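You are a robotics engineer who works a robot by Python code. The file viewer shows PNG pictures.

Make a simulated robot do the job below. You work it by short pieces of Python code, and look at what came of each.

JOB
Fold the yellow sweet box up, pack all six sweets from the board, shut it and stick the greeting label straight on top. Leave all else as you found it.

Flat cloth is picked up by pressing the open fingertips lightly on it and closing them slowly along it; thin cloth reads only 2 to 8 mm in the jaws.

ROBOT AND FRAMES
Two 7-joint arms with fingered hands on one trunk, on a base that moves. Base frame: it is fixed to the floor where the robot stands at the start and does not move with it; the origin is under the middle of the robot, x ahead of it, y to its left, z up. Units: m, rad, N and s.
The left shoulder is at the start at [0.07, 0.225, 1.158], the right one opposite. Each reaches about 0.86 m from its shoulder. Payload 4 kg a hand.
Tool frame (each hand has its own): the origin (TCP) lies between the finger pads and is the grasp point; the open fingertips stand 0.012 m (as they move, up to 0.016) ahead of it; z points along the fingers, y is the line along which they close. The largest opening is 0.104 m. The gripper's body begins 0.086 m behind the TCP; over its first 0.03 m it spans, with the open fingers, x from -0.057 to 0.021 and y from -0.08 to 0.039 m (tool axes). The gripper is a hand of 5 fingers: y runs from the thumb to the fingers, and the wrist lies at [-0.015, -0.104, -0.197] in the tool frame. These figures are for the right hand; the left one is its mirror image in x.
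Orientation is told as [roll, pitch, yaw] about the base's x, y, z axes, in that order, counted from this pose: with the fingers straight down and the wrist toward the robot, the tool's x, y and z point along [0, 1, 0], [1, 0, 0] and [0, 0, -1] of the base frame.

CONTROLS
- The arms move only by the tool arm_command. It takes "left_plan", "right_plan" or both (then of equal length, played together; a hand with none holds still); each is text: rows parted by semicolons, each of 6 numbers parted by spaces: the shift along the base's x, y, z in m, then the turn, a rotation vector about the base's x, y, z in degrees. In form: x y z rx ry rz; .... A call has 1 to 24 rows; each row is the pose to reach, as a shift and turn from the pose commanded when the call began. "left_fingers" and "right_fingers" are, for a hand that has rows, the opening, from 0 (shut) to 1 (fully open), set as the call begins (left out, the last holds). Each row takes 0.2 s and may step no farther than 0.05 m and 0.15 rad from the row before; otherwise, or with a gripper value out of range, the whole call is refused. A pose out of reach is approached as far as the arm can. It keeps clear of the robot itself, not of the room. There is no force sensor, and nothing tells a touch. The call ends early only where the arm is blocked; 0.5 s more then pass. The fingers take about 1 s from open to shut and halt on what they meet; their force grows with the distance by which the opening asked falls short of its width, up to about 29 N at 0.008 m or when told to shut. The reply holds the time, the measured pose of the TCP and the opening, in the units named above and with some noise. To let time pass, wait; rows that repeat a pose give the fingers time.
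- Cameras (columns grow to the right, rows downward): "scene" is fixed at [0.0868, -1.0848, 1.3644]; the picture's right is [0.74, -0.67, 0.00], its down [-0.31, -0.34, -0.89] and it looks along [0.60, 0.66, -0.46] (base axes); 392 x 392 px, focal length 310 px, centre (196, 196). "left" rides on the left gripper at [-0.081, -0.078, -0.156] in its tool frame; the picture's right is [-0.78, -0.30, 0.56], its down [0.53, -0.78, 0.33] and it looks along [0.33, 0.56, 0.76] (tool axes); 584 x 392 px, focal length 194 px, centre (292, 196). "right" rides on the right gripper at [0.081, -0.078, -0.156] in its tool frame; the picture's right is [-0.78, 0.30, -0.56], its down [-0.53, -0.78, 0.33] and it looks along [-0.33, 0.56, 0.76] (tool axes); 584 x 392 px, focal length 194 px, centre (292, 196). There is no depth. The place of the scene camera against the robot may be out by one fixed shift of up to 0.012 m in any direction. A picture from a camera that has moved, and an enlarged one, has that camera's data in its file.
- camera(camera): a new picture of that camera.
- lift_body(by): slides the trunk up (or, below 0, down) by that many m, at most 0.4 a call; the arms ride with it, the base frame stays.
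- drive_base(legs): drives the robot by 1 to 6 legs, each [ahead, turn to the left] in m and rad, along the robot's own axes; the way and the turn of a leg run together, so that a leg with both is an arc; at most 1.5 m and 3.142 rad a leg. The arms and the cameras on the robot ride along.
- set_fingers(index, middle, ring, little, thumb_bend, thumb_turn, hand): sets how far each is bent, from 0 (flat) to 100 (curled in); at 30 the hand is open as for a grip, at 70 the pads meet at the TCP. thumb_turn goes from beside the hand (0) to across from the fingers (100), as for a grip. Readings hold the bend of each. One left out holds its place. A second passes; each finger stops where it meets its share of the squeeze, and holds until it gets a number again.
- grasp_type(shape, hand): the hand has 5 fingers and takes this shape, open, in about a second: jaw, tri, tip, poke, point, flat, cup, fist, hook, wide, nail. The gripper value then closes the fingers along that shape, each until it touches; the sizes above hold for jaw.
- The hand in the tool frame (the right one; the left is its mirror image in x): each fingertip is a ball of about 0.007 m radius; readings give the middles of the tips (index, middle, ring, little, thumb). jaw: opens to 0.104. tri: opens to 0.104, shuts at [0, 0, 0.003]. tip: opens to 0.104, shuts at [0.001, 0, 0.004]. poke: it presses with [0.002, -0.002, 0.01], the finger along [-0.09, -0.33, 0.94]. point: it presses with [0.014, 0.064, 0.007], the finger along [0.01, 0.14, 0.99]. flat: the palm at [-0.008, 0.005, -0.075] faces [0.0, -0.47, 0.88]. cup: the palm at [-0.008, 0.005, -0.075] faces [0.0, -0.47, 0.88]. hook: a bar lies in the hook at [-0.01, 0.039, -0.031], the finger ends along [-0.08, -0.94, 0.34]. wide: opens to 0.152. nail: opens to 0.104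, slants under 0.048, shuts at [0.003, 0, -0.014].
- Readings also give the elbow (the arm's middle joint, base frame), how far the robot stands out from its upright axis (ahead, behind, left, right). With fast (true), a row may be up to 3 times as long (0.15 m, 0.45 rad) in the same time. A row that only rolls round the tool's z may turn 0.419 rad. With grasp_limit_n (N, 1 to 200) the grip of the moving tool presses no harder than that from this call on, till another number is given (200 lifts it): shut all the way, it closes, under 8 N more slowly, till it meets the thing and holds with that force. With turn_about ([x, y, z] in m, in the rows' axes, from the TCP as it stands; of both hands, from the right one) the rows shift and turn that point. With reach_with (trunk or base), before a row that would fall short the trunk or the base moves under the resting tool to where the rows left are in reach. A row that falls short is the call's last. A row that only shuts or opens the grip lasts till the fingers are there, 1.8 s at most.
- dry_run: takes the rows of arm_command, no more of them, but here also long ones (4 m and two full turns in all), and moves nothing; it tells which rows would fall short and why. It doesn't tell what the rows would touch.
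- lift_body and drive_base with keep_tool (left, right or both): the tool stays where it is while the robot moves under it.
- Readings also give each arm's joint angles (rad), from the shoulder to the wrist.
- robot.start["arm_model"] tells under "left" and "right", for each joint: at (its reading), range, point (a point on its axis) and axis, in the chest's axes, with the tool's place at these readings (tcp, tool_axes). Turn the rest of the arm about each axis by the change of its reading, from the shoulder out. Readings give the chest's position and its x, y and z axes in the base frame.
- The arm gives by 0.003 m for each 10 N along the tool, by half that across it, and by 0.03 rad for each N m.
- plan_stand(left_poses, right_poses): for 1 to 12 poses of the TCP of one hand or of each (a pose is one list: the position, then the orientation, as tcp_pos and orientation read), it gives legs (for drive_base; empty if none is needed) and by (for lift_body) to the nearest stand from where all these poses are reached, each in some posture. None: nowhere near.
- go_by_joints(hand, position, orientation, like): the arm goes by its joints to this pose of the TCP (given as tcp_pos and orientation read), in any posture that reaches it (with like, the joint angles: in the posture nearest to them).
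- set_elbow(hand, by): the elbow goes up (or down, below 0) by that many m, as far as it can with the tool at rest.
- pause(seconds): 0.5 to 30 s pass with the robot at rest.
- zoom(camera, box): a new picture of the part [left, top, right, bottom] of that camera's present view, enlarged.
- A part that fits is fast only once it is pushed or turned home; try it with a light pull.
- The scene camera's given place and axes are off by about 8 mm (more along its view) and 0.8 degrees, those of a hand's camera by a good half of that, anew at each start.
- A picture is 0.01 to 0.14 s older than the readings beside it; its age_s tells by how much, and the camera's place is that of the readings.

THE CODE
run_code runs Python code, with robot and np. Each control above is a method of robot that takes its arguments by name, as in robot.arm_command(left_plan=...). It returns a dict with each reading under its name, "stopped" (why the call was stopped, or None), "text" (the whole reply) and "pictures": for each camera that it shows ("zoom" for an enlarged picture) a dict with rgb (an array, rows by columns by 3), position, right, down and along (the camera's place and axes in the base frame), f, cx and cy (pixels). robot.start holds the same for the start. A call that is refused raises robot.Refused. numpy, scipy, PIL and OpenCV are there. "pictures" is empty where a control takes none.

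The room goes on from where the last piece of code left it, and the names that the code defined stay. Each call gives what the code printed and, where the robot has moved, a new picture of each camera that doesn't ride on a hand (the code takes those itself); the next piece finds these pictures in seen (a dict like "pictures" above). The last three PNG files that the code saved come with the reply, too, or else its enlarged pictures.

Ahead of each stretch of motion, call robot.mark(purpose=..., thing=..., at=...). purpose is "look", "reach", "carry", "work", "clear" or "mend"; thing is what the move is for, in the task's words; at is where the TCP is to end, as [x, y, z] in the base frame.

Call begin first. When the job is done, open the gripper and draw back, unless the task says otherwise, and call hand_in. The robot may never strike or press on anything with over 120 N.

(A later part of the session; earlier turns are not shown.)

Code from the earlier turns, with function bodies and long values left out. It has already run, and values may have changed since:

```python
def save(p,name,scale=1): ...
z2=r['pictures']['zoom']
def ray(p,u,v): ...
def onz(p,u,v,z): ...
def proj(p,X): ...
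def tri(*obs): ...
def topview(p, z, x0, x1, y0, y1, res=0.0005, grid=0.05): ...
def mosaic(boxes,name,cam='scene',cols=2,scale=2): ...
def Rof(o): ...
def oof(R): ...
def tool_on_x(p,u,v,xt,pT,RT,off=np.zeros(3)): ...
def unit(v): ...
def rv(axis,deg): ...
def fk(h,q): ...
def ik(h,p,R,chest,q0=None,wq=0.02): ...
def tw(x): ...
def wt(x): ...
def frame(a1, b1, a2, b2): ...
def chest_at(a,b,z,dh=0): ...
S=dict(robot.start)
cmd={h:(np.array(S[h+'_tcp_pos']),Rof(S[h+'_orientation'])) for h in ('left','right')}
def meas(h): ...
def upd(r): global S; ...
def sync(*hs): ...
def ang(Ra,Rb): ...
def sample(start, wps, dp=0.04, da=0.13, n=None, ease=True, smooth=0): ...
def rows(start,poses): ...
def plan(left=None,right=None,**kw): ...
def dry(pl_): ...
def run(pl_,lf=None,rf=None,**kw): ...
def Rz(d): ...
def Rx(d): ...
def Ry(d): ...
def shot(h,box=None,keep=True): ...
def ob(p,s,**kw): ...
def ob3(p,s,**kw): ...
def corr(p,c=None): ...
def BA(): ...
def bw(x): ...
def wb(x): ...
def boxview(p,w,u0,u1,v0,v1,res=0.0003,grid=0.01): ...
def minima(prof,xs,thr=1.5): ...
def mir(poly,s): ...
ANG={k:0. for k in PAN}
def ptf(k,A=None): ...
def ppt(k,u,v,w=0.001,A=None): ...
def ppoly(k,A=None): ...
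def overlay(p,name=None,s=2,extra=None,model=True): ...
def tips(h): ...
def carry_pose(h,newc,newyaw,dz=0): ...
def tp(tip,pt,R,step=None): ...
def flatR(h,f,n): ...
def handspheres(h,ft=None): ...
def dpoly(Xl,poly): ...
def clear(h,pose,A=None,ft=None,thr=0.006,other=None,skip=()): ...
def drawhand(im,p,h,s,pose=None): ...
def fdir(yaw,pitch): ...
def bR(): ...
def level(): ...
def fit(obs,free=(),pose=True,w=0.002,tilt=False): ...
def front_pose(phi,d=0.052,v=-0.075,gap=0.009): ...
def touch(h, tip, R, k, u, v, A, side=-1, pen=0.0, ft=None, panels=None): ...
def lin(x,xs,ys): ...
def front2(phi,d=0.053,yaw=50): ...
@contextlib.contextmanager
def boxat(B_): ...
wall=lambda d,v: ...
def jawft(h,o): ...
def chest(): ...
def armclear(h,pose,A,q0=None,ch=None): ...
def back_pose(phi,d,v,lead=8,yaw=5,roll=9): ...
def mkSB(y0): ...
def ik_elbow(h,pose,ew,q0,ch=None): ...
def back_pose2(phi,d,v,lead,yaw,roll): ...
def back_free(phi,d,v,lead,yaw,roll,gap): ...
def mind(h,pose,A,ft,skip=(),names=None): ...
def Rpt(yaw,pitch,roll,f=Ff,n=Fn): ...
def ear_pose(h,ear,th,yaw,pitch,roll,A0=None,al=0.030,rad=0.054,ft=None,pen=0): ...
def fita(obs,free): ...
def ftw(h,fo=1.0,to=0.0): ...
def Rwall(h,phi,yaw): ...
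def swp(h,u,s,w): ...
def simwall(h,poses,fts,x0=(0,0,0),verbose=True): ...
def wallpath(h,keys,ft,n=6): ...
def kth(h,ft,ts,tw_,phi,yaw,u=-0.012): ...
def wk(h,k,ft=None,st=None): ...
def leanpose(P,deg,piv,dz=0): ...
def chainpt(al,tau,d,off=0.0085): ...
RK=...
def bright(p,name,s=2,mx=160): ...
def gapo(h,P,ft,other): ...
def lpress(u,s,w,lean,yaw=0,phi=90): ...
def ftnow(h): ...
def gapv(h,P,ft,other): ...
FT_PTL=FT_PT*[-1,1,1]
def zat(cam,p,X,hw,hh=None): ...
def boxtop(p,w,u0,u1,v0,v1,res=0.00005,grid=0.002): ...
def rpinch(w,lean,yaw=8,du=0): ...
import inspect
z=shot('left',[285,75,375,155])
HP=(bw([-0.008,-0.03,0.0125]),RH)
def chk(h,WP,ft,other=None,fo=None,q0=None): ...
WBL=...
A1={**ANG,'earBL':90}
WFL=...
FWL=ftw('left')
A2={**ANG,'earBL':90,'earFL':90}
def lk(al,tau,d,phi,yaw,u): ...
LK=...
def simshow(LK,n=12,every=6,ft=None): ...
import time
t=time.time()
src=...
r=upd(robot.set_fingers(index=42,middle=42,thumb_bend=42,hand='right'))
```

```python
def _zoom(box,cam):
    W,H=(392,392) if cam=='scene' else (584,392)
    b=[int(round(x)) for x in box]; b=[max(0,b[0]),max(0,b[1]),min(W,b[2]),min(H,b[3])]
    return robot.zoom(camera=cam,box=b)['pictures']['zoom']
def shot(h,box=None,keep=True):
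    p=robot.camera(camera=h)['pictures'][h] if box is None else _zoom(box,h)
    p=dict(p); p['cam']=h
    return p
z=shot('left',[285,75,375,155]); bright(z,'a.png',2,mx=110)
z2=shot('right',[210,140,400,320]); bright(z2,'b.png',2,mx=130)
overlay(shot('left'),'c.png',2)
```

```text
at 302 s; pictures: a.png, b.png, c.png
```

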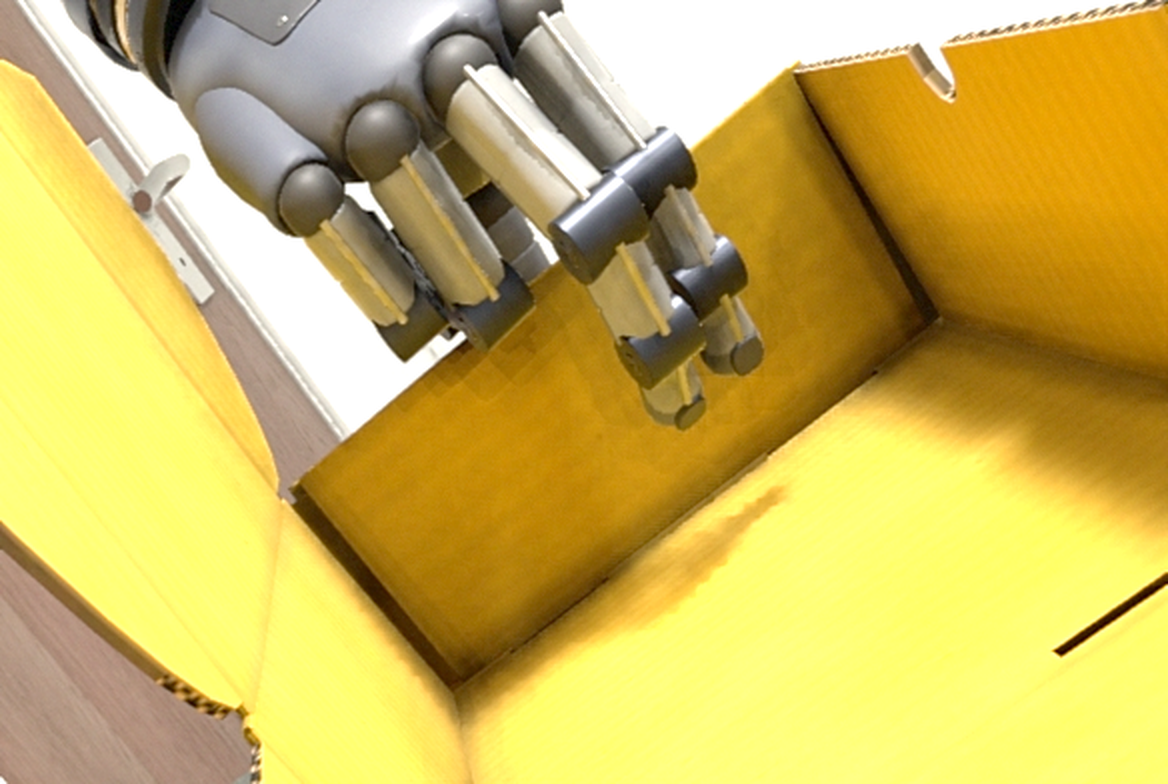

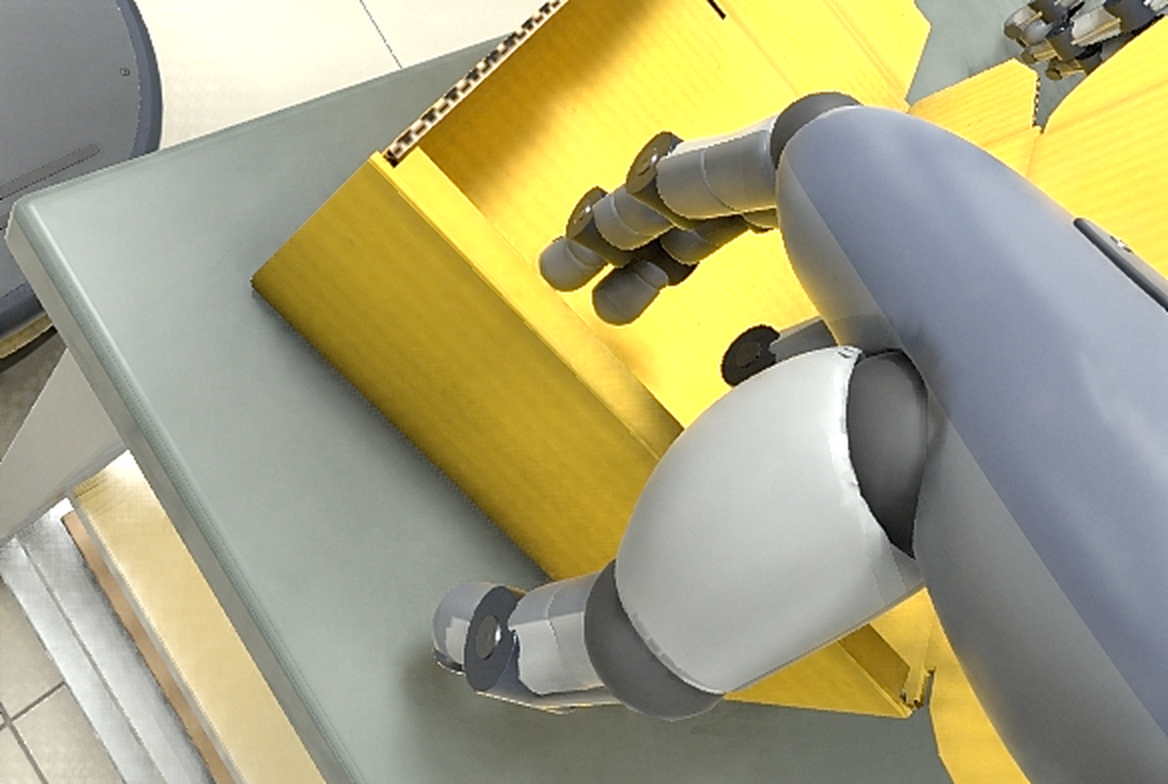

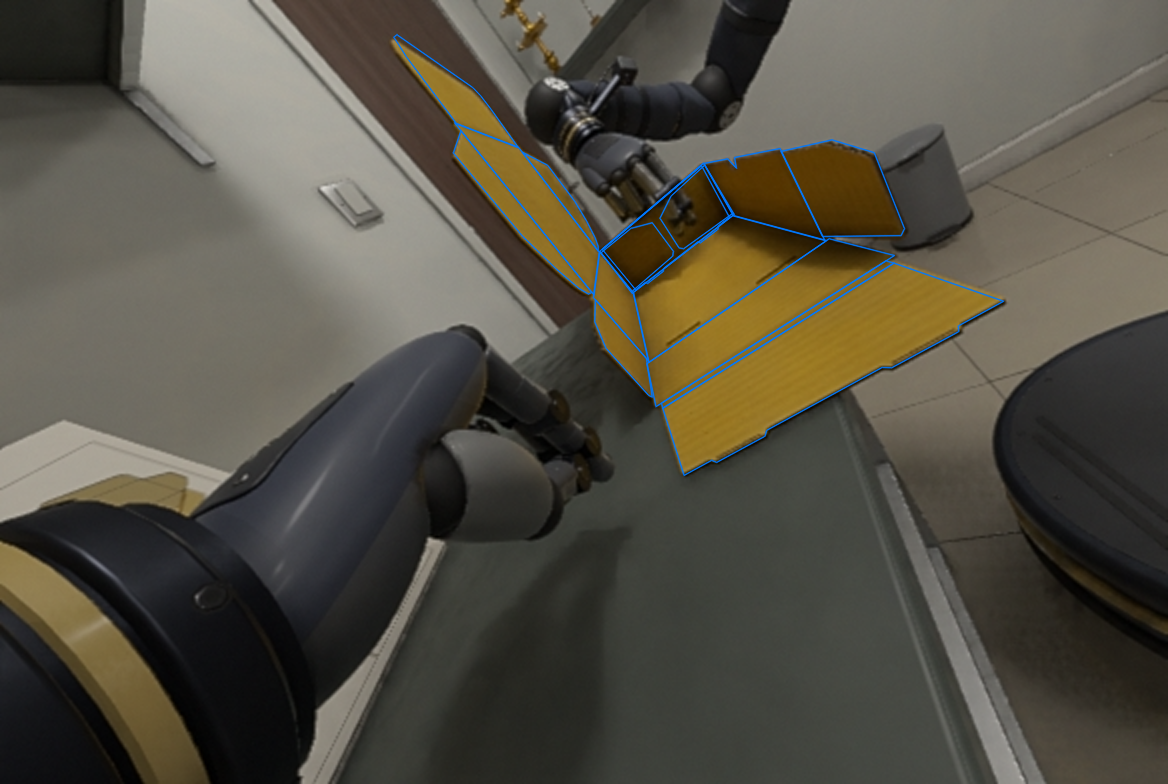

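```python
W_,FH=ftnow('right'); print(FH)
FH=np.array(S['right_fingertips'])
RH=bR()@Rz(6)@bR().T@Rwall('right',90,0)
HP=(bw([-0.008,-0.037,0.0075]),RH)
c0=wb(cmd['right'][0])
wr=[(bw([c0[0],c0[1]+0.004,0.075]),cmd['right'][1]),(bw([-0.012,-0.095,0.093]),RH),(bw([-0.009,-0.06,0.093]),RH),(bw([-0.008,-0.04,0.07]),RH),(bw([-0.008,-0.037,0.025]),RH),HP+(0.012,)]
P0,_=WBL[0]
pre=(P0[0]+bR()@[0.012,0.0,0.0],P0[1]); pre2=(P0[0]+bR()@[0.018,0.025,0.02],P0[1])
wl=[pre2,pre]
pl1=plan(left=wl,right=wr)
for Pl,Pr in zip(pl1['left'],pl1['right']): print(np.round(wb(Pl[0]+Pl[1]@FT_PTL[0]),3),clear('left',Pl,ANG,FT_PTL),'|',np.round(wb(Pr[0]),3),clear('right',Pr,ANG,FH))
r=dry(pl1)
```

```text
[[ 0.0051  0.0405  0.004 ]
 [-0.0133  0.0406  0.003 ]
 [-0.0279 -0.0162 -0.0581]
 [-0.0369 -0.0101 -0.0681]
 [-0.     -0.0447  0.002 ]]
[0.091 0.213 0.072]  | [-0.014 -0.11   0.06 ] 
[0.095 0.207 0.065]  | [-0.013 -0.103  0.082] 
[0.099 0.201 0.058]  | [-0.012 -0.09   0.093] 
[0.103 0.195 0.052]  | [-0.009 -0.056  0.088] 
[0.102 0.187 0.046]  | [-0.008 -0.039  0.058] 
[0.1  0.18 0.04]  | [-0.008 -0.037  0.024] 
[0.098 0.172 0.034]  | [-0.008 -0.037  0.013] ind-base -2, ind-TABLE 0
[0.098 0.169 0.031]  | [-0.008 -0.037  0.007] ind-base -7, ind-TABLE -5
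dry(8 rows): every row is in reach
left fingertips at the last pose, as now bent (base frame): [[0.601, -0.5, 0.814], [0.617, -0.502, 0.817], [0.634, -0.493, 0.819], [0.649, -0.493, 0.831], [0.609, -0.501, 0.821]]
right fingertips at the last pose, as now bent (base frame): [[0.503, -0.733, 0.824], [0.52, -0.729, 0.825], [0.547, -0.782, 0.886], [0.555, -0.774, 0.896], [0.526, -0.816, 0.826]]
at 302 s; pictures: scene
```

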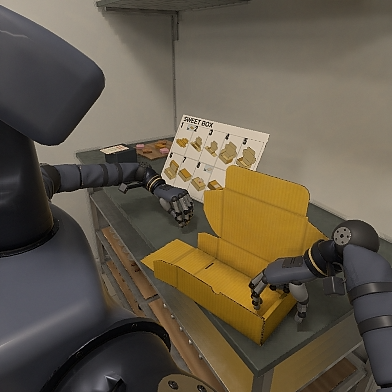

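```python
wr=[(bw([c0[0],c0[1]+0.003,0.08]),cmd['right'][1]),(bw([-0.012,-0.097,0.099]),RH),(bw([-0.009,-0.055,0.098]),RH),(bw([-0.008,-0.04,0.07]),RH),(bw([-0.008,-0.037,0.025]),RH),HP+(0.012,)]
pl1=plan(left=wl,right=wr)
robot.mark(purpose='reach',thing='back-left ear of the sweet box (right hand holds the box floor)',at=[float(x) for x in pre[0]])
upd(robot.grasp_type(shape='point',hand='left'))
run(pl1)
print(S['left_fingertips'],S['right_fingertips'],S['right_bend'])
overlay(shot('left'),'a.png',2); overlay(shot('scene',[130,150,330,350]),'b.png',3); overlay(shot('right'),'c.png',2)
```

```text
left T [ 0.126   0.4181 -0.0031] err mm [-1.  -0.4 -0.3] deg 0.66 w 0.0 q [ 0.94  1.07 -1.15  1.27  2.56 -1.22 -1.68]
right T [0.0846 0.1338 0.0154] err mm [0.1 0.7 7.9] deg 0.87 w 0.0725 q [ 0.89  0.36 -0.9   1.74  1.4  -1.5  -0.7 ]
[[-0.0138, 0.0635, 0.0001], [0.0092, -0.0071, -0.0576], [0.0248, -0.0102, -0.063], [0.0365, -0.0099, -0.0671], [-0.0167, 0.031, -0.0273]] [[0.0063, 0.0436, 0.0031], [-0.0114, 0.0435, 0.0037], [-0.027, -0.0163, -0.0572], [-0.0358, -0.0102, -0.0675], [0.0001, -0.0446, 0.0042]] [42.0, 42.0, 97.0, 100.0, 40.0, 99.0]
at 306 s; pictures: scene, a.png, b.png, c.png
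```

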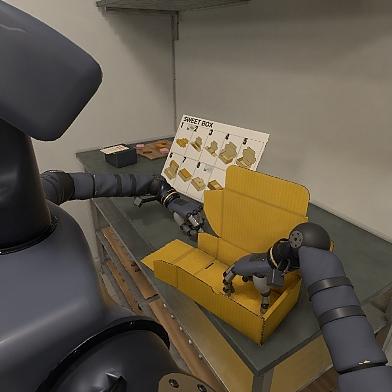

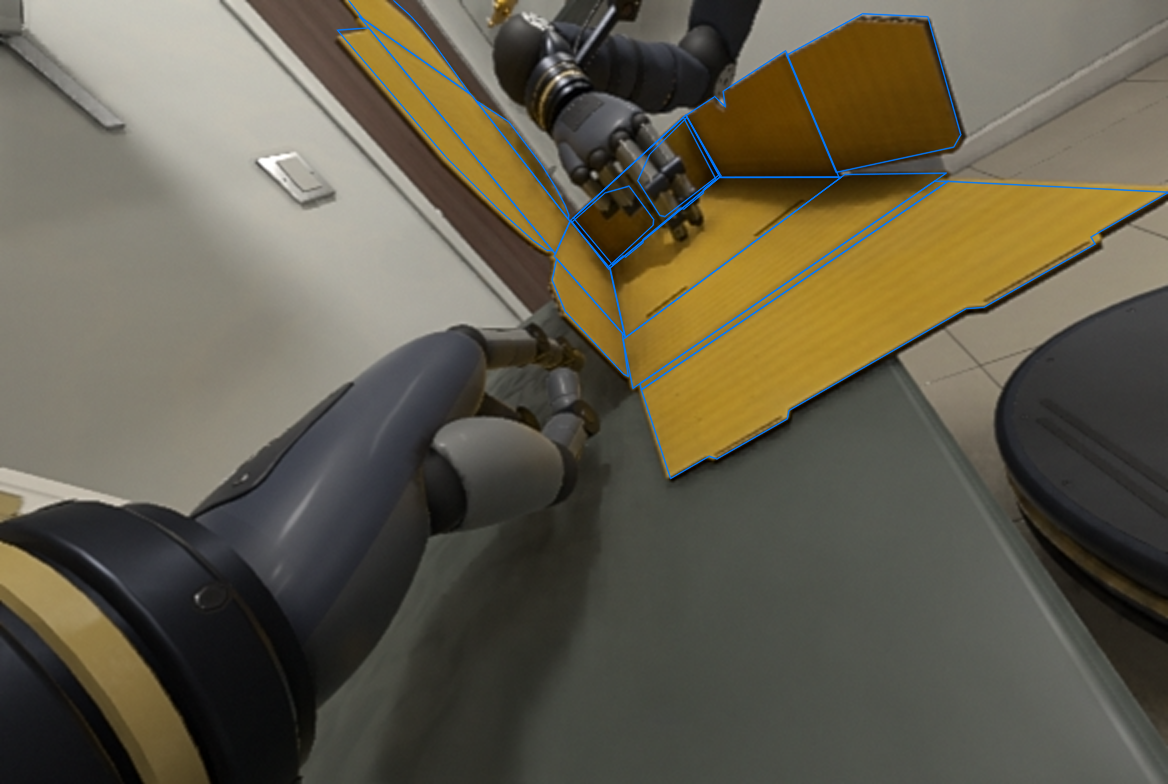

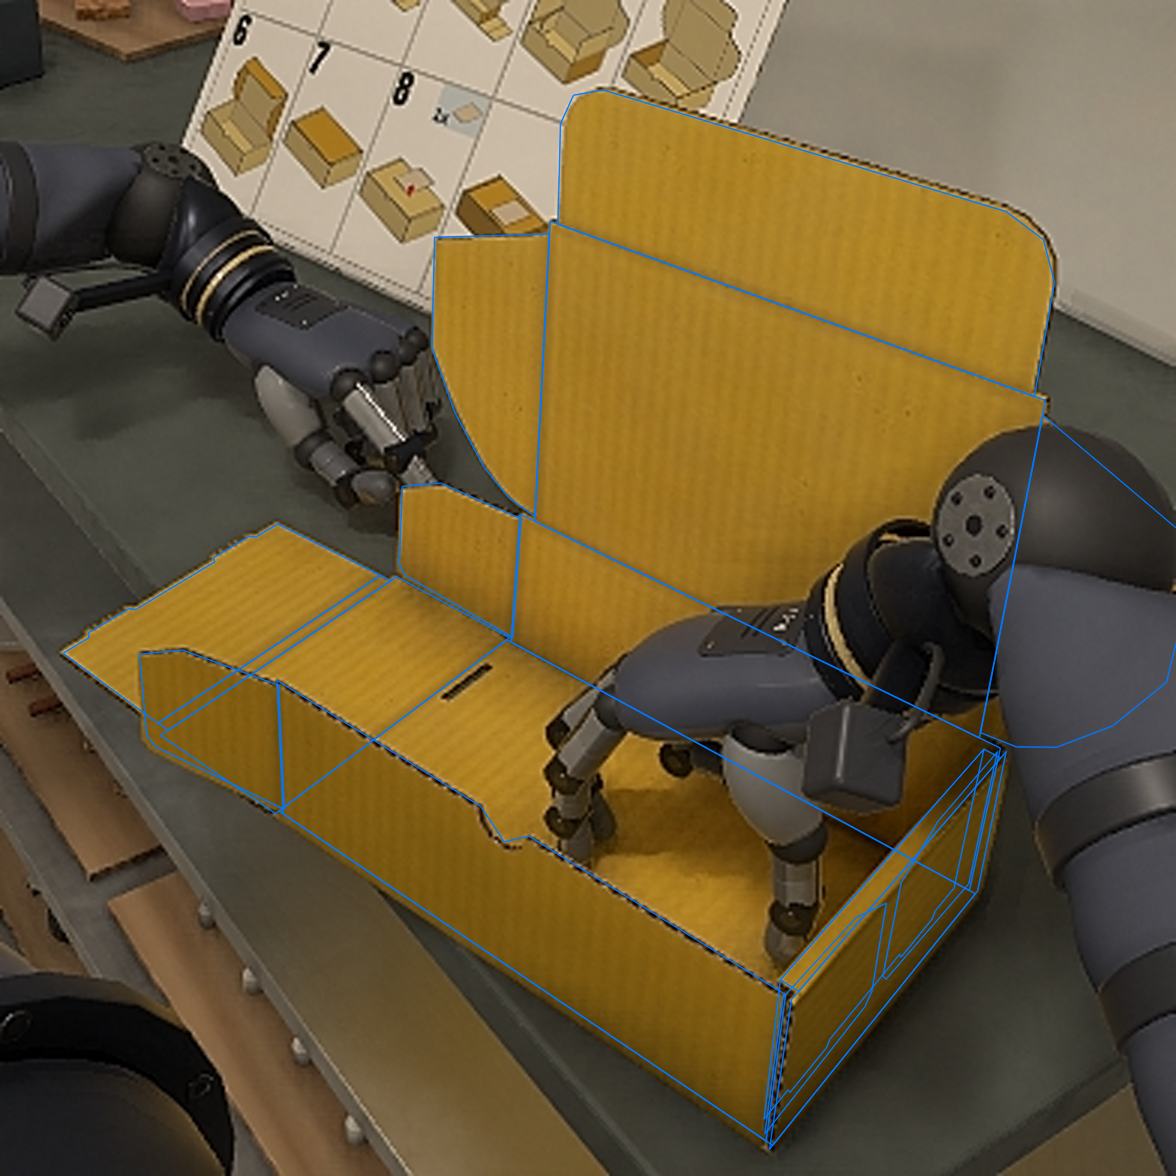

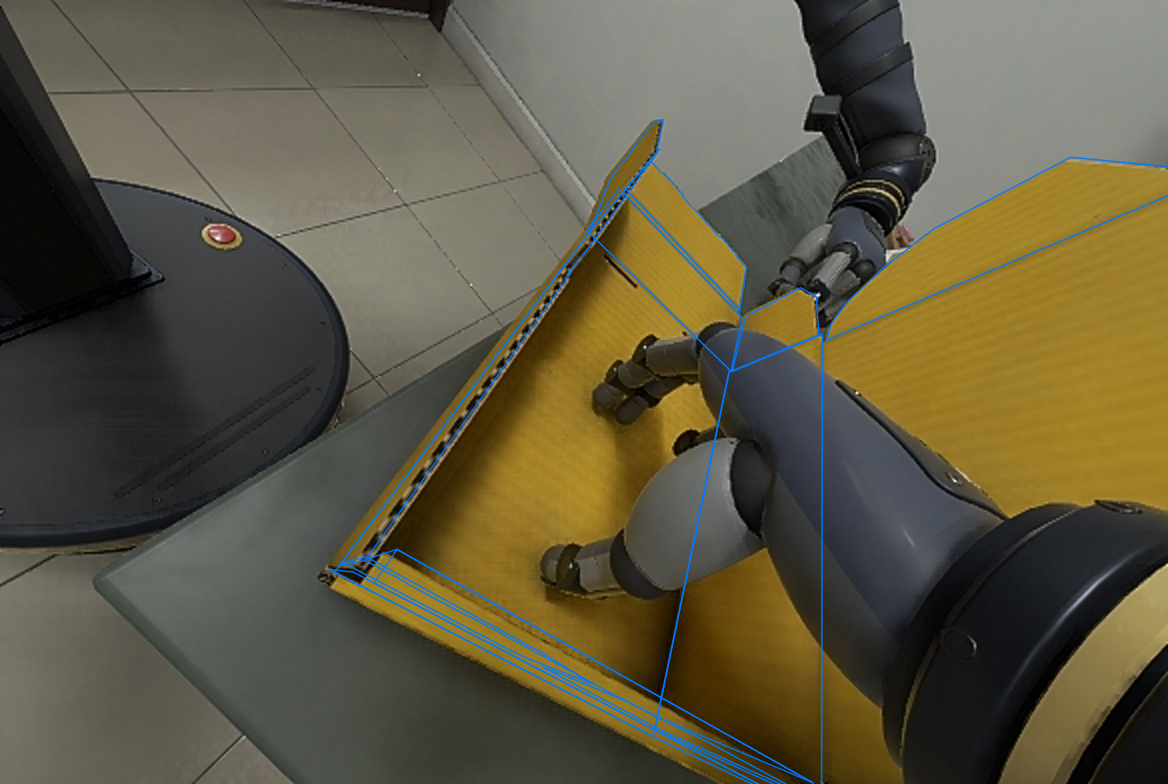

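```python
def eb(th,pen=0): return ear_pose('left','earBL',th,-lin(th,[0,60,158],[92,85,72]),lin(th,[0,80,158],[52,60,64]),-lin(th,[0,158],[0,10]),ft=FT_PTL,pen=pen)
def ef(th,pen=0): return ear_pose('left','earFL',th,-lin(th,[0,158],[66,85]),lin(th,[0,80,158],[55,62,64]),0,A0=A1,ft=FT_PTL,pen=pen)
up=[eb(th)[0]+(0.02,) for th in [0,20,40,60,80,100,120,140,155]]
pl1=plan(left=up)
robot.mark(purpose='work',thing='fold in the back-left ear',at=[float(x) for x in up[-1][0]])
r=dry(pl1)
if 'fall short' not in r['text']:
    run(pl1)
    ANG['earBL']=155
    overlay(shot('left'),'a.png',2); overlay(shot('scene',[130,150,330,350]),'b.png',3); overlay(shot('right'),'c.png',2)
    print(S['left_fingertips'])
```

```text
dry(10 rows): every row is in reach
left fingertips at the last pose, as now bent (base frame): [[0.557, -0.658, 0.85], [0.532, -0.573, 0.883], [0.542, -0.561, 0.886], [0.553, -0.553, 0.889], [0.534, -0.626, 0.866]]
left T [0.0726 0.3042 0.01  ] err mm [-0.6 -0.2 -0.3] deg 0.41 w 0.0 q [ 1.12  1.3  -1.45  2.11  1.62 -0.44 -0.31]
[[-0.0136, 0.0641, 0.0004], [0.0092, -0.0071, -0.0576], [0.0248, -0.0102, -0.063], [0.0365, -0.0099, -0.0671], [-0.0167, 0.031, -0.0273]]
at 309 s; pictures: scene, a.png, b.png, c.png
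```

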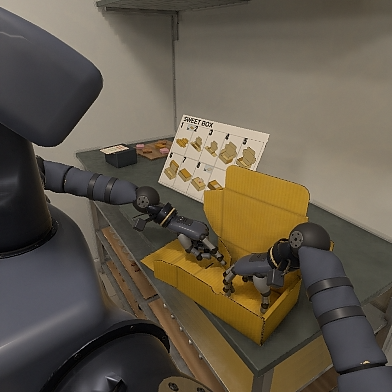

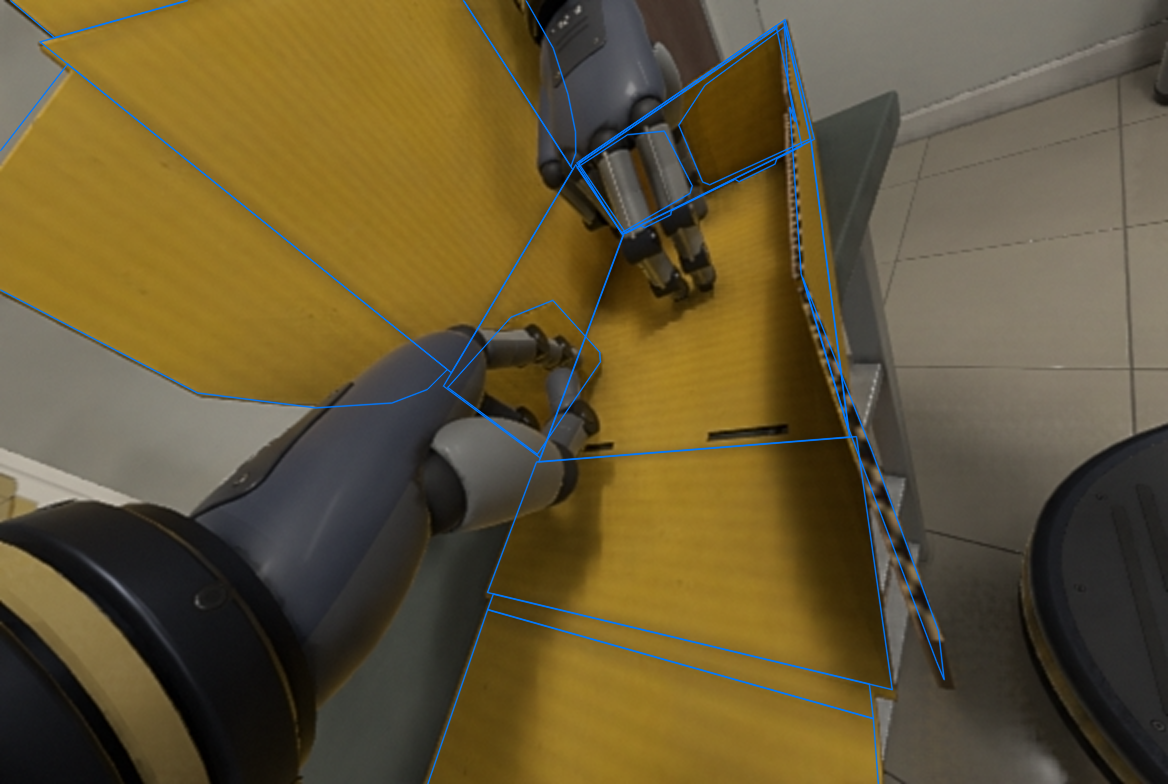

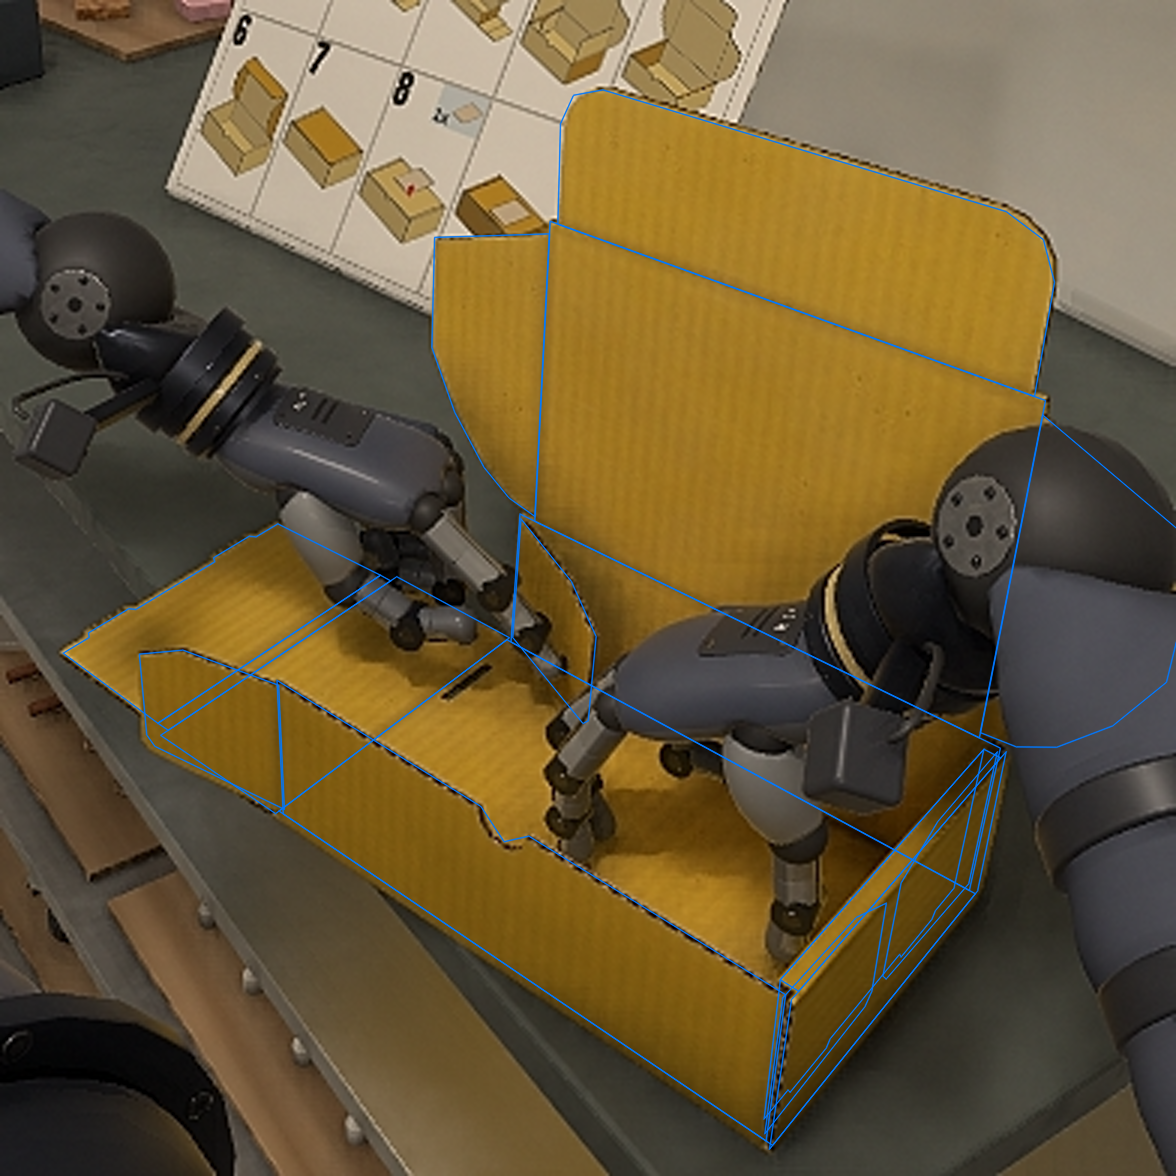

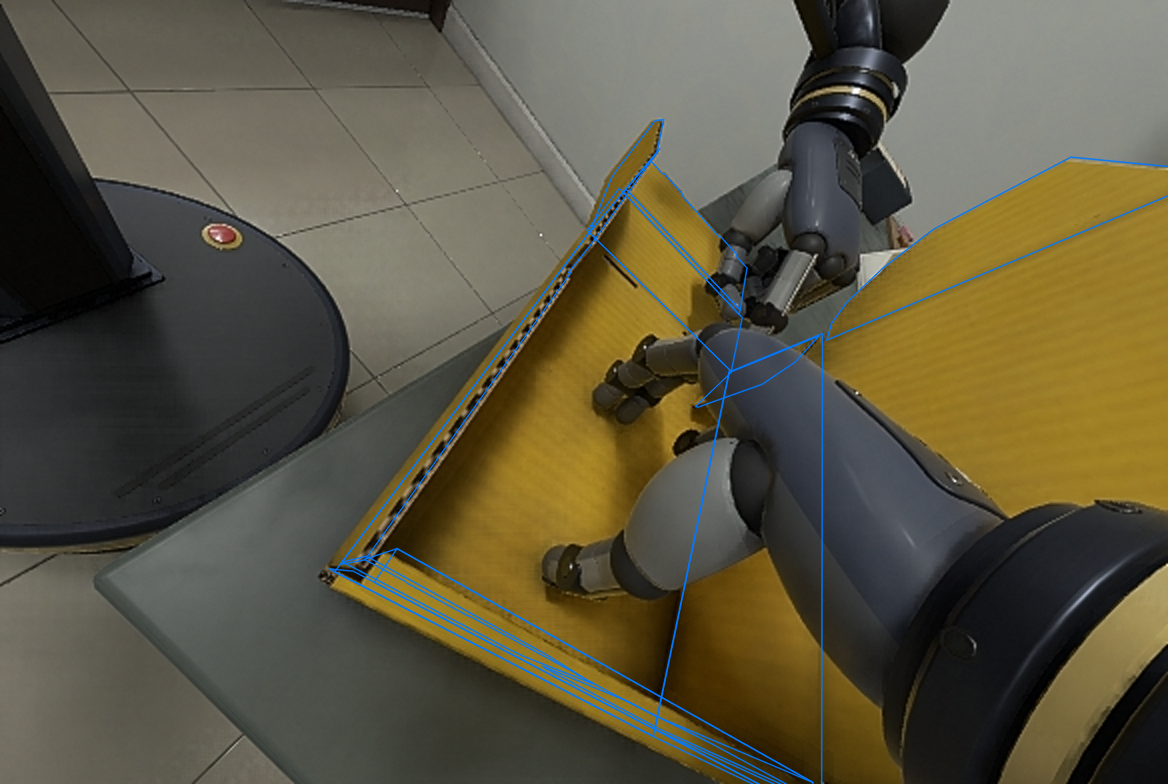

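```python
ANG['earBL']=90
Pf0=ef(-10)[0]; Rf=Pf0[1]
def tipat(x,R,st=None): return tp(FT_PTL[0],bw(x),R,st)
back=[eb(th)[0] for th in [135,110]]
wl=back+[tipat([0.015,0.128,0.032],eb(90)[0][1]),tipat([-0.035,0.19,0.034],Rf),tipat([-0.072,0.213,0.034],Rf),tipat([-0.100,0.210,0.033],Rf),tipat([-0.109,0.19,0.032],Rf),tipat([-0.104,0.168,0.031],Rf)]
pl1=plan(left=wl,dp=0.028)
bad=[]
for P in pl1['left'][2:]:
    c=clear('left',P,ANG,FT_PTL,thr=0.005); print(np.round(wb(P[0]+P[1]@FT_PTL[0]),3),c)
up=[ef(th)[0]+(0.02,) for th in [-10,15,40,60,80,100,120,140,155]]
r=robot.dry_run(left_plan=rows(cmd['left'],wl+[u[:2] for u in up])); print(r['text'][:300])
```

```text
[0.014 0.13  0.032] 
[-0.002  0.149  0.033] 
[-0.018  0.169  0.033] 
[-0.034  0.189  0.034] 
[-0.056  0.203  0.034] 
[-0.079  0.212  0.034] 
[-0.102  0.205  0.033] 
[-0.107  0.181  0.032] 
[-0.104  0.168  0.031] 
every row is in reach
left fingertips at the last pose, as now bent (base frame): [[0.466, -0.668, 0.85], [0.47, -0.58, 0.884], [0.484, -0.573, 0.888], [0.496, -0.569, 0.891], [0.455, -0.63, 0.866]]
at 309 s; pictures: scene
```

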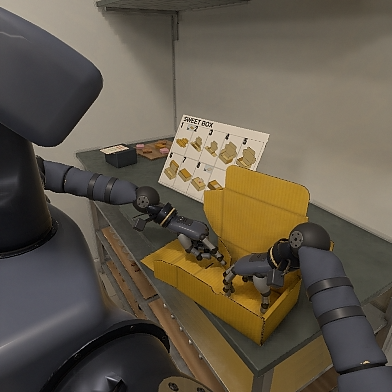

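```python
robot.mark(purpose='reach',thing='front-left ear of the sweet box',at=[float(x) for x in wl[-1][0]])
run(pl1)
p1=shot('scene',[130,150,330,350]); overlay(p1,'c.png',3)
pl2=plan(left=up)
robot.mark(purpose='work',thing='fold in the front-left ear',at=[float(x) for x in up[-1][0]])
run(pl2)
ANG['earFL']=155
overlay(shot('left'),'a.png',2); overlay(shot('scene',[130,150,330,350]),'b.png',3)
```

```text
left T [-0.0915  0.3567  0.0007] err mm [1.3 0.7 0.2] deg 0.24 w 0.0 q [ 1.42  1.92 -2.08  2.37  2.65 -0.4  -1.76]
left T [0.0081 0.2895 0.0108] err mm [0.6 2.1 0.3] deg 0.45 w 0.0 q [ 1.39  1.36 -1.78  2.17  2.14 -0.51 -1.06]
at 314 s; pictures: scene, c.png, a.png, b.png
```

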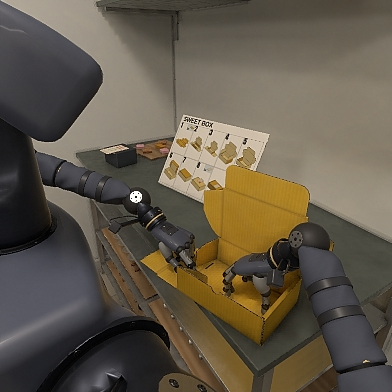

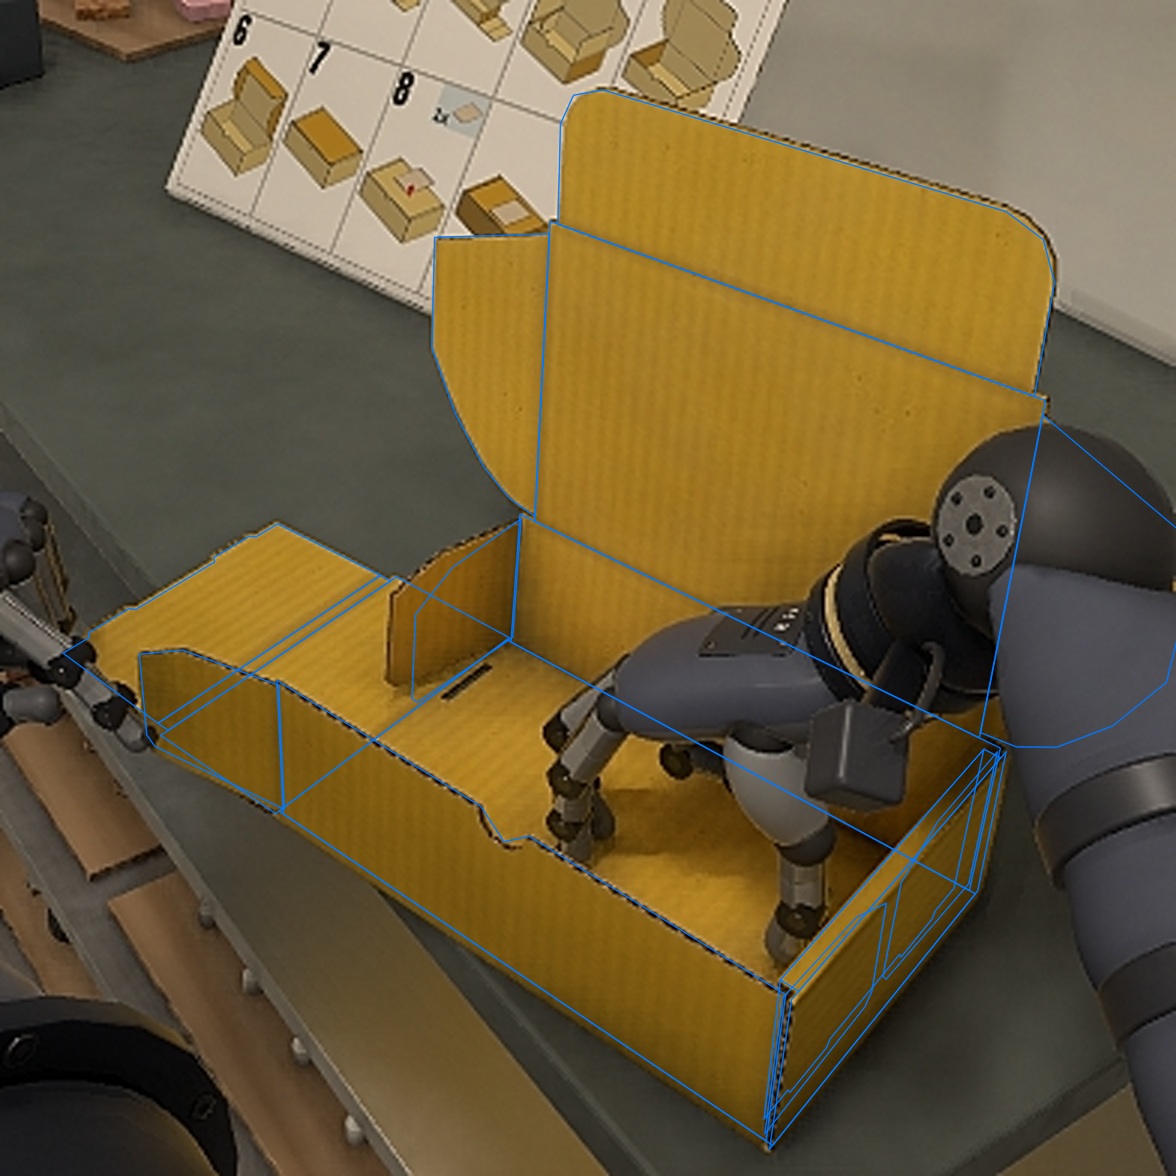

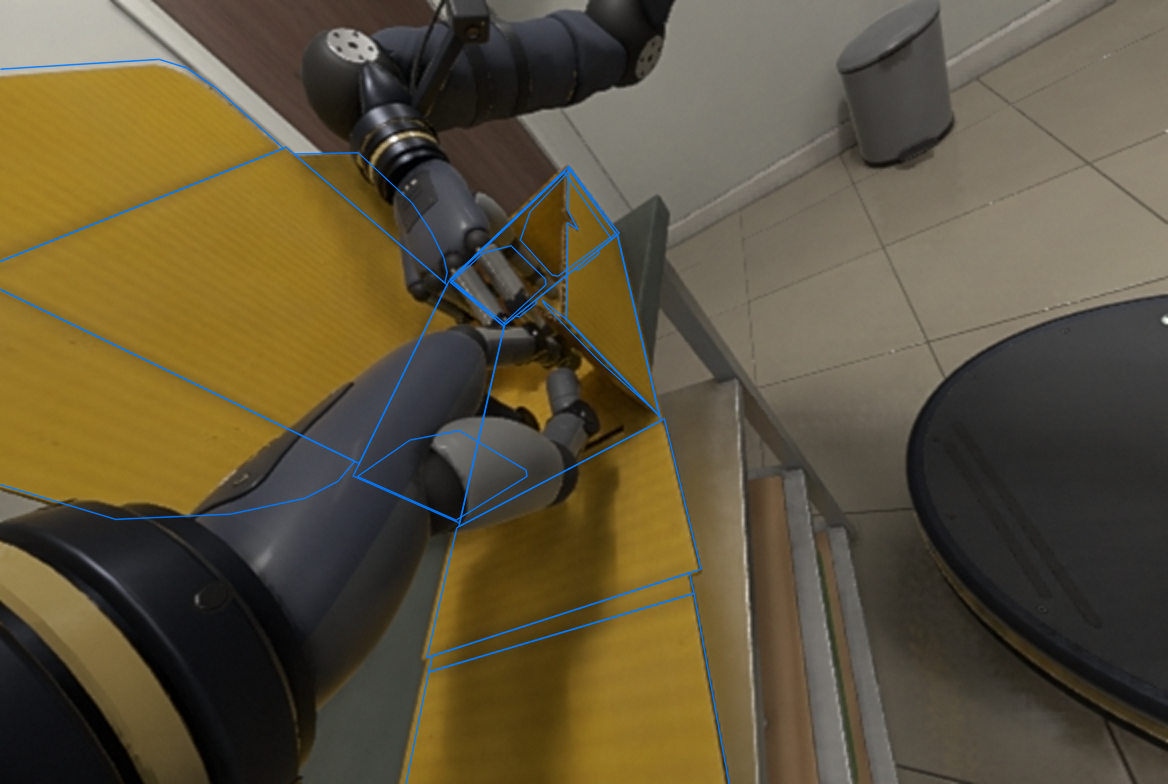

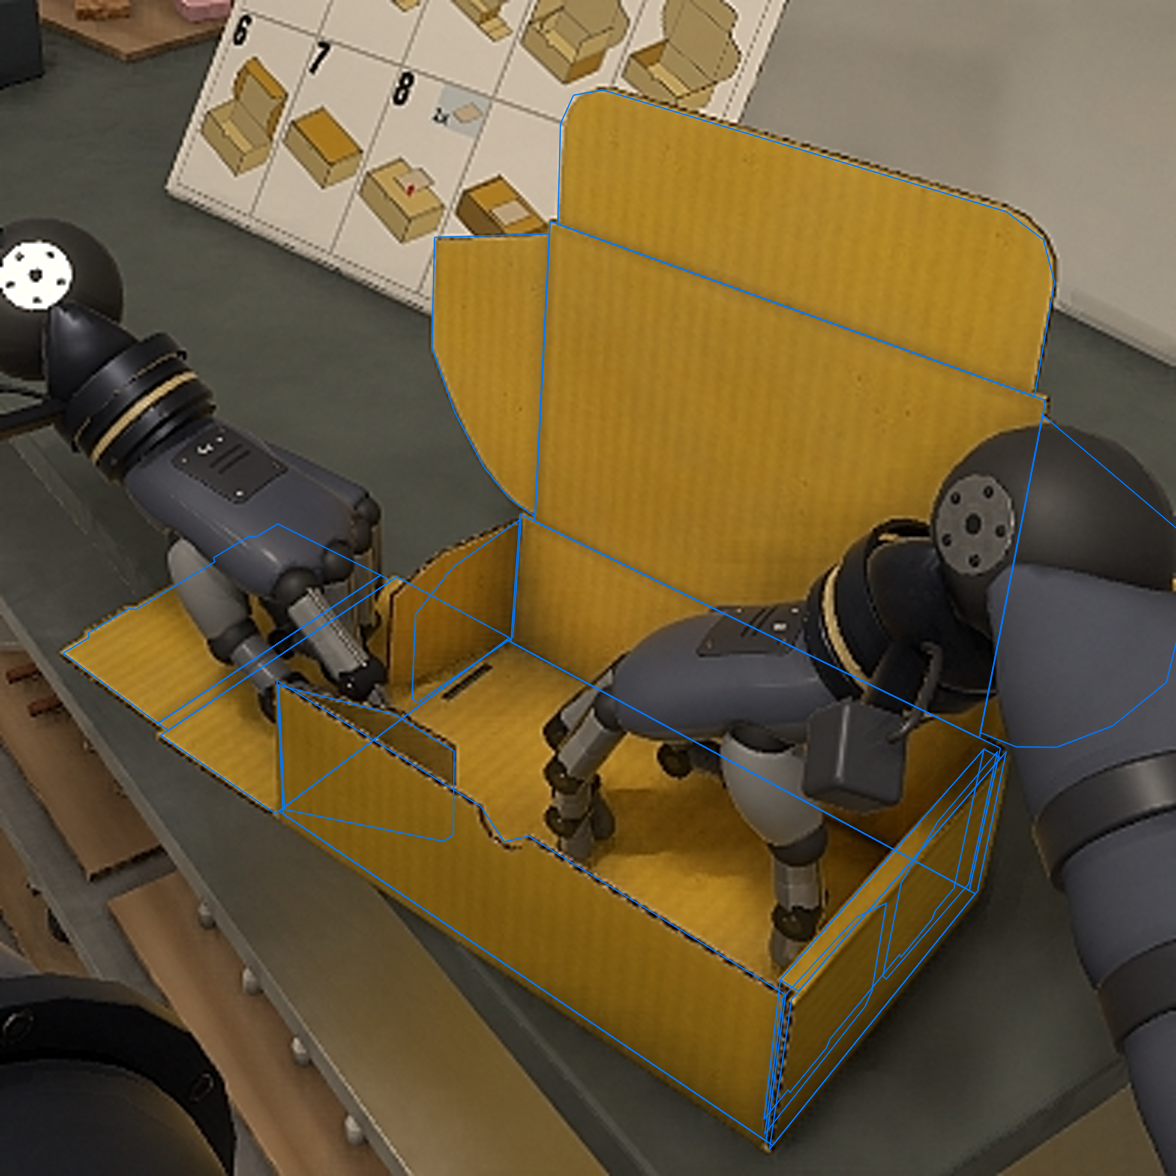

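```python
p2=shot('scene',[130,150,330,350])
fita([(p2,3,{'earBLi':(388,681),'earBL':(390,596),'earBLc':(440,553)})],['earBL'])
ANG['earFL']=90
Rm=eb(90)[0][1]
w1=[ef(th)[0]+(0.016,) for th in [135,115,100,85]]+[tipat([-0.012,0.138,0.032],ef(85)[0][1],0.02),tipat([0.016,0.143,0.032],Rm,0.025),eb(96)[0]+(0.015,)]
K0=[-0.135,-0.135,0.035,30,50]
LK=[[-0.105,-0.122,-0.026,18,52],[-0.052,-0.112,-0.024,18,52]]
w2=[tipat([0.016,0.145,0.034],Rm,0.02),tipat([-0.01,0.18,0.06],Rm),wk('left',K0,FWL)]
pl1=plan(left=w1+w2)
for P in pl1['left']: print(np.round(wb(P[0]+P[1]@FT_PTL[0]),3),clear('left',P,ANG,FT_PTL,thr=0.005))
print(clear('left',pl1['left'][-1],ANG,FWL,thr=0.02))
r=dry(pl1)
chk('left',[(P,ANG) for P in pl1['left'][-8:]]+[(wk('left',k,FWL),ANG) for k in LK],FWL)
```

```text
{'earBL': 77.5} [('earBLi', 0.3), ('earBL', 0.7), ('earBLc', 2.5)]
[-0.04   0.075  0.032] thumb-earFL -7, lit1-earBL -3
[-0.03   0.088  0.032] ind1-earFL -8, ring1-earBL 2
[-0.024  0.103  0.032] ind-earFL -7
[-0.022  0.118  0.032] ind-earFL -5
[-0.018  0.133  0.032] 
[0.002 0.141 0.032] ind-earBL 3
[0.018 0.137 0.032] ind-earBL 0
[0.021 0.123 0.033] ind-earBL -8
[0.02  0.13  0.033] ind-earBL -6
[0.012 0.15  0.038] 
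[-0.007  0.176  0.057] 
[-0.025  0.185  0.058] 
[-0.043  0.191  0.057] 
[-0.061  0.198  0.055] 
[-0.08   0.206  0.052] 
[-0.1    0.213  0.05 ] 
[-0.12   0.222  0.047] 
[-0.14   0.23   0.044] 
[-0.151  0.235  0.043] 

dry(19 rows): every row is in reach
left fingertips at the last pose, as now bent (base frame): [[0.343, -0.517, 0.861], [0.285, -0.451, 0.828], [0.288, -0.435, 0.828], [0.292, -0.422, 0.83], [0.309, -0.498, 0.845]]
[-0.02   0.193  0.051] [ 1.48  1.7  -1.9   2.09  2.62 -0.63 -1.53] 0.0 (np.float64(0.183), 'inL') |  
[-0.038  0.199  0.049] [ 1.55  1.81 -2.07  2.16  2.79 -0.56 -1.78] 0.0 (np.float64(0.179), 'inL') | thumb-inL 6 
[-0.057  0.206  0.047] [ 1.74  1.96 -2.32  2.2   2.84 -0.55 -1.93] 0.0 (np.float64(0.182), 'inL') | thumb-inL -0 
[-0.076  0.213  0.044] [ 1.85  2.14 -2.47  2.22  2.84 -0.58 -2.04] 0.0 (np.float64(0.191), 'inL') |  
[-0.095  0.22   0.041] [ 1.88  2.31 -2.55  2.23  2.84 -0.64 -2.13] 0.003 (np.float64(0.208), 'inL') |  
[-0.116  0.228  0.038] [ 1.95  2.55 -2.55  2.22  2.69 -0.76 -2.04] 0.01 (np.float64(0.231), 'inL') |  
[-0.136  0.237  0.035] [ 1.85  2.55 -2.55  2.21  2.84 -0.8  -2.19] 0.02 (np.float64(0.252), 'inL') |  
[-0.147  0.241  0.033] [ 1.85  2.55 -2.55  2.2   2.84 -0.82 -2.19] 0.023 (np.float64(0.256), 'inL') |  
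[-0.116  0.227 -0.028] [ 1.99  2.55 -2.55  2.09  2.75 -0.88 -2.09] 0.088 (np.float64(0.248), 'inL') |  
[-0.063  0.217 -0.026] [ 2.15  2.55 -2.55  2.09  2.6  -0.81 -1.89] 0.098 (np.float64(0.22), 'inL') | mid-inL 3
at 314 s; pictures: scene, 493_zoom.png
```

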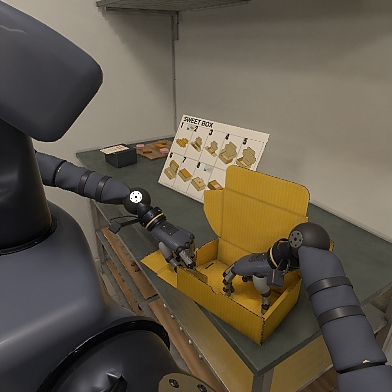

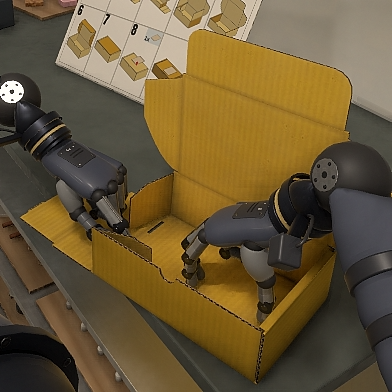

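```python
def rollkeys(d=0.047):
    return [lk(10,6,d-0.006,19,50,-0.05),lk(25,15,d-0.004,22,42,-0.043),lk(42,25,d-0.002,27,30,-0.032),lk(59,35,d,35,16,-0.02)]
RKL=rollkeys()+[lk(72,42,0.05,42,8,-0.013),lk(84,50,0.052,52,4,-0.012)]+[lk(*k,4,-0.012) for k in RK[4:-1]]+[kth('left',FWL,-0.0105,0.044,87,2)]
r=robot.dry_run(left_plan=rows(cmd['left'],[w[:2] for w in (w1[3:]+w2)]+[wk('left',k,FWL) for k in LK+RKL])); print(r['text'][:400])
if 'fall short' not in r['text']:
    pl1=plan(left=w1+w2[:2])
    robot.mark(purpose='work',thing='set both left ears square',at=[float(x) for x in w2[1][0]])
    run(pl1)
    ANG['earBL']=90
    overlay(shot('left'),'a.png',2); p2=shot('scene',[130,150,330,350]); overlay(p2,'b.png',3); print(S['left_elbow'])
```

```text
every row is in reach
left fingertips at the last pose, as now bent (base frame): [[0.491, -0.68, 0.872], [0.502, -0.604, 0.925], [0.517, -0.598, 0.93], [0.53, -0.596, 0.934], [0.483, -0.647, 0.896]]
left T [0.0018 0.3999 0.0354] err mm [0.5 0.3 0.7] deg 0.7 w 0.0959 q [ 1.3   1.61 -1.64  2.02  2.51 -0.72 -1.37]
[0.1664, -0.2125, 1.0996]
at 317 s; pictures: scene, a.png, b.png
```

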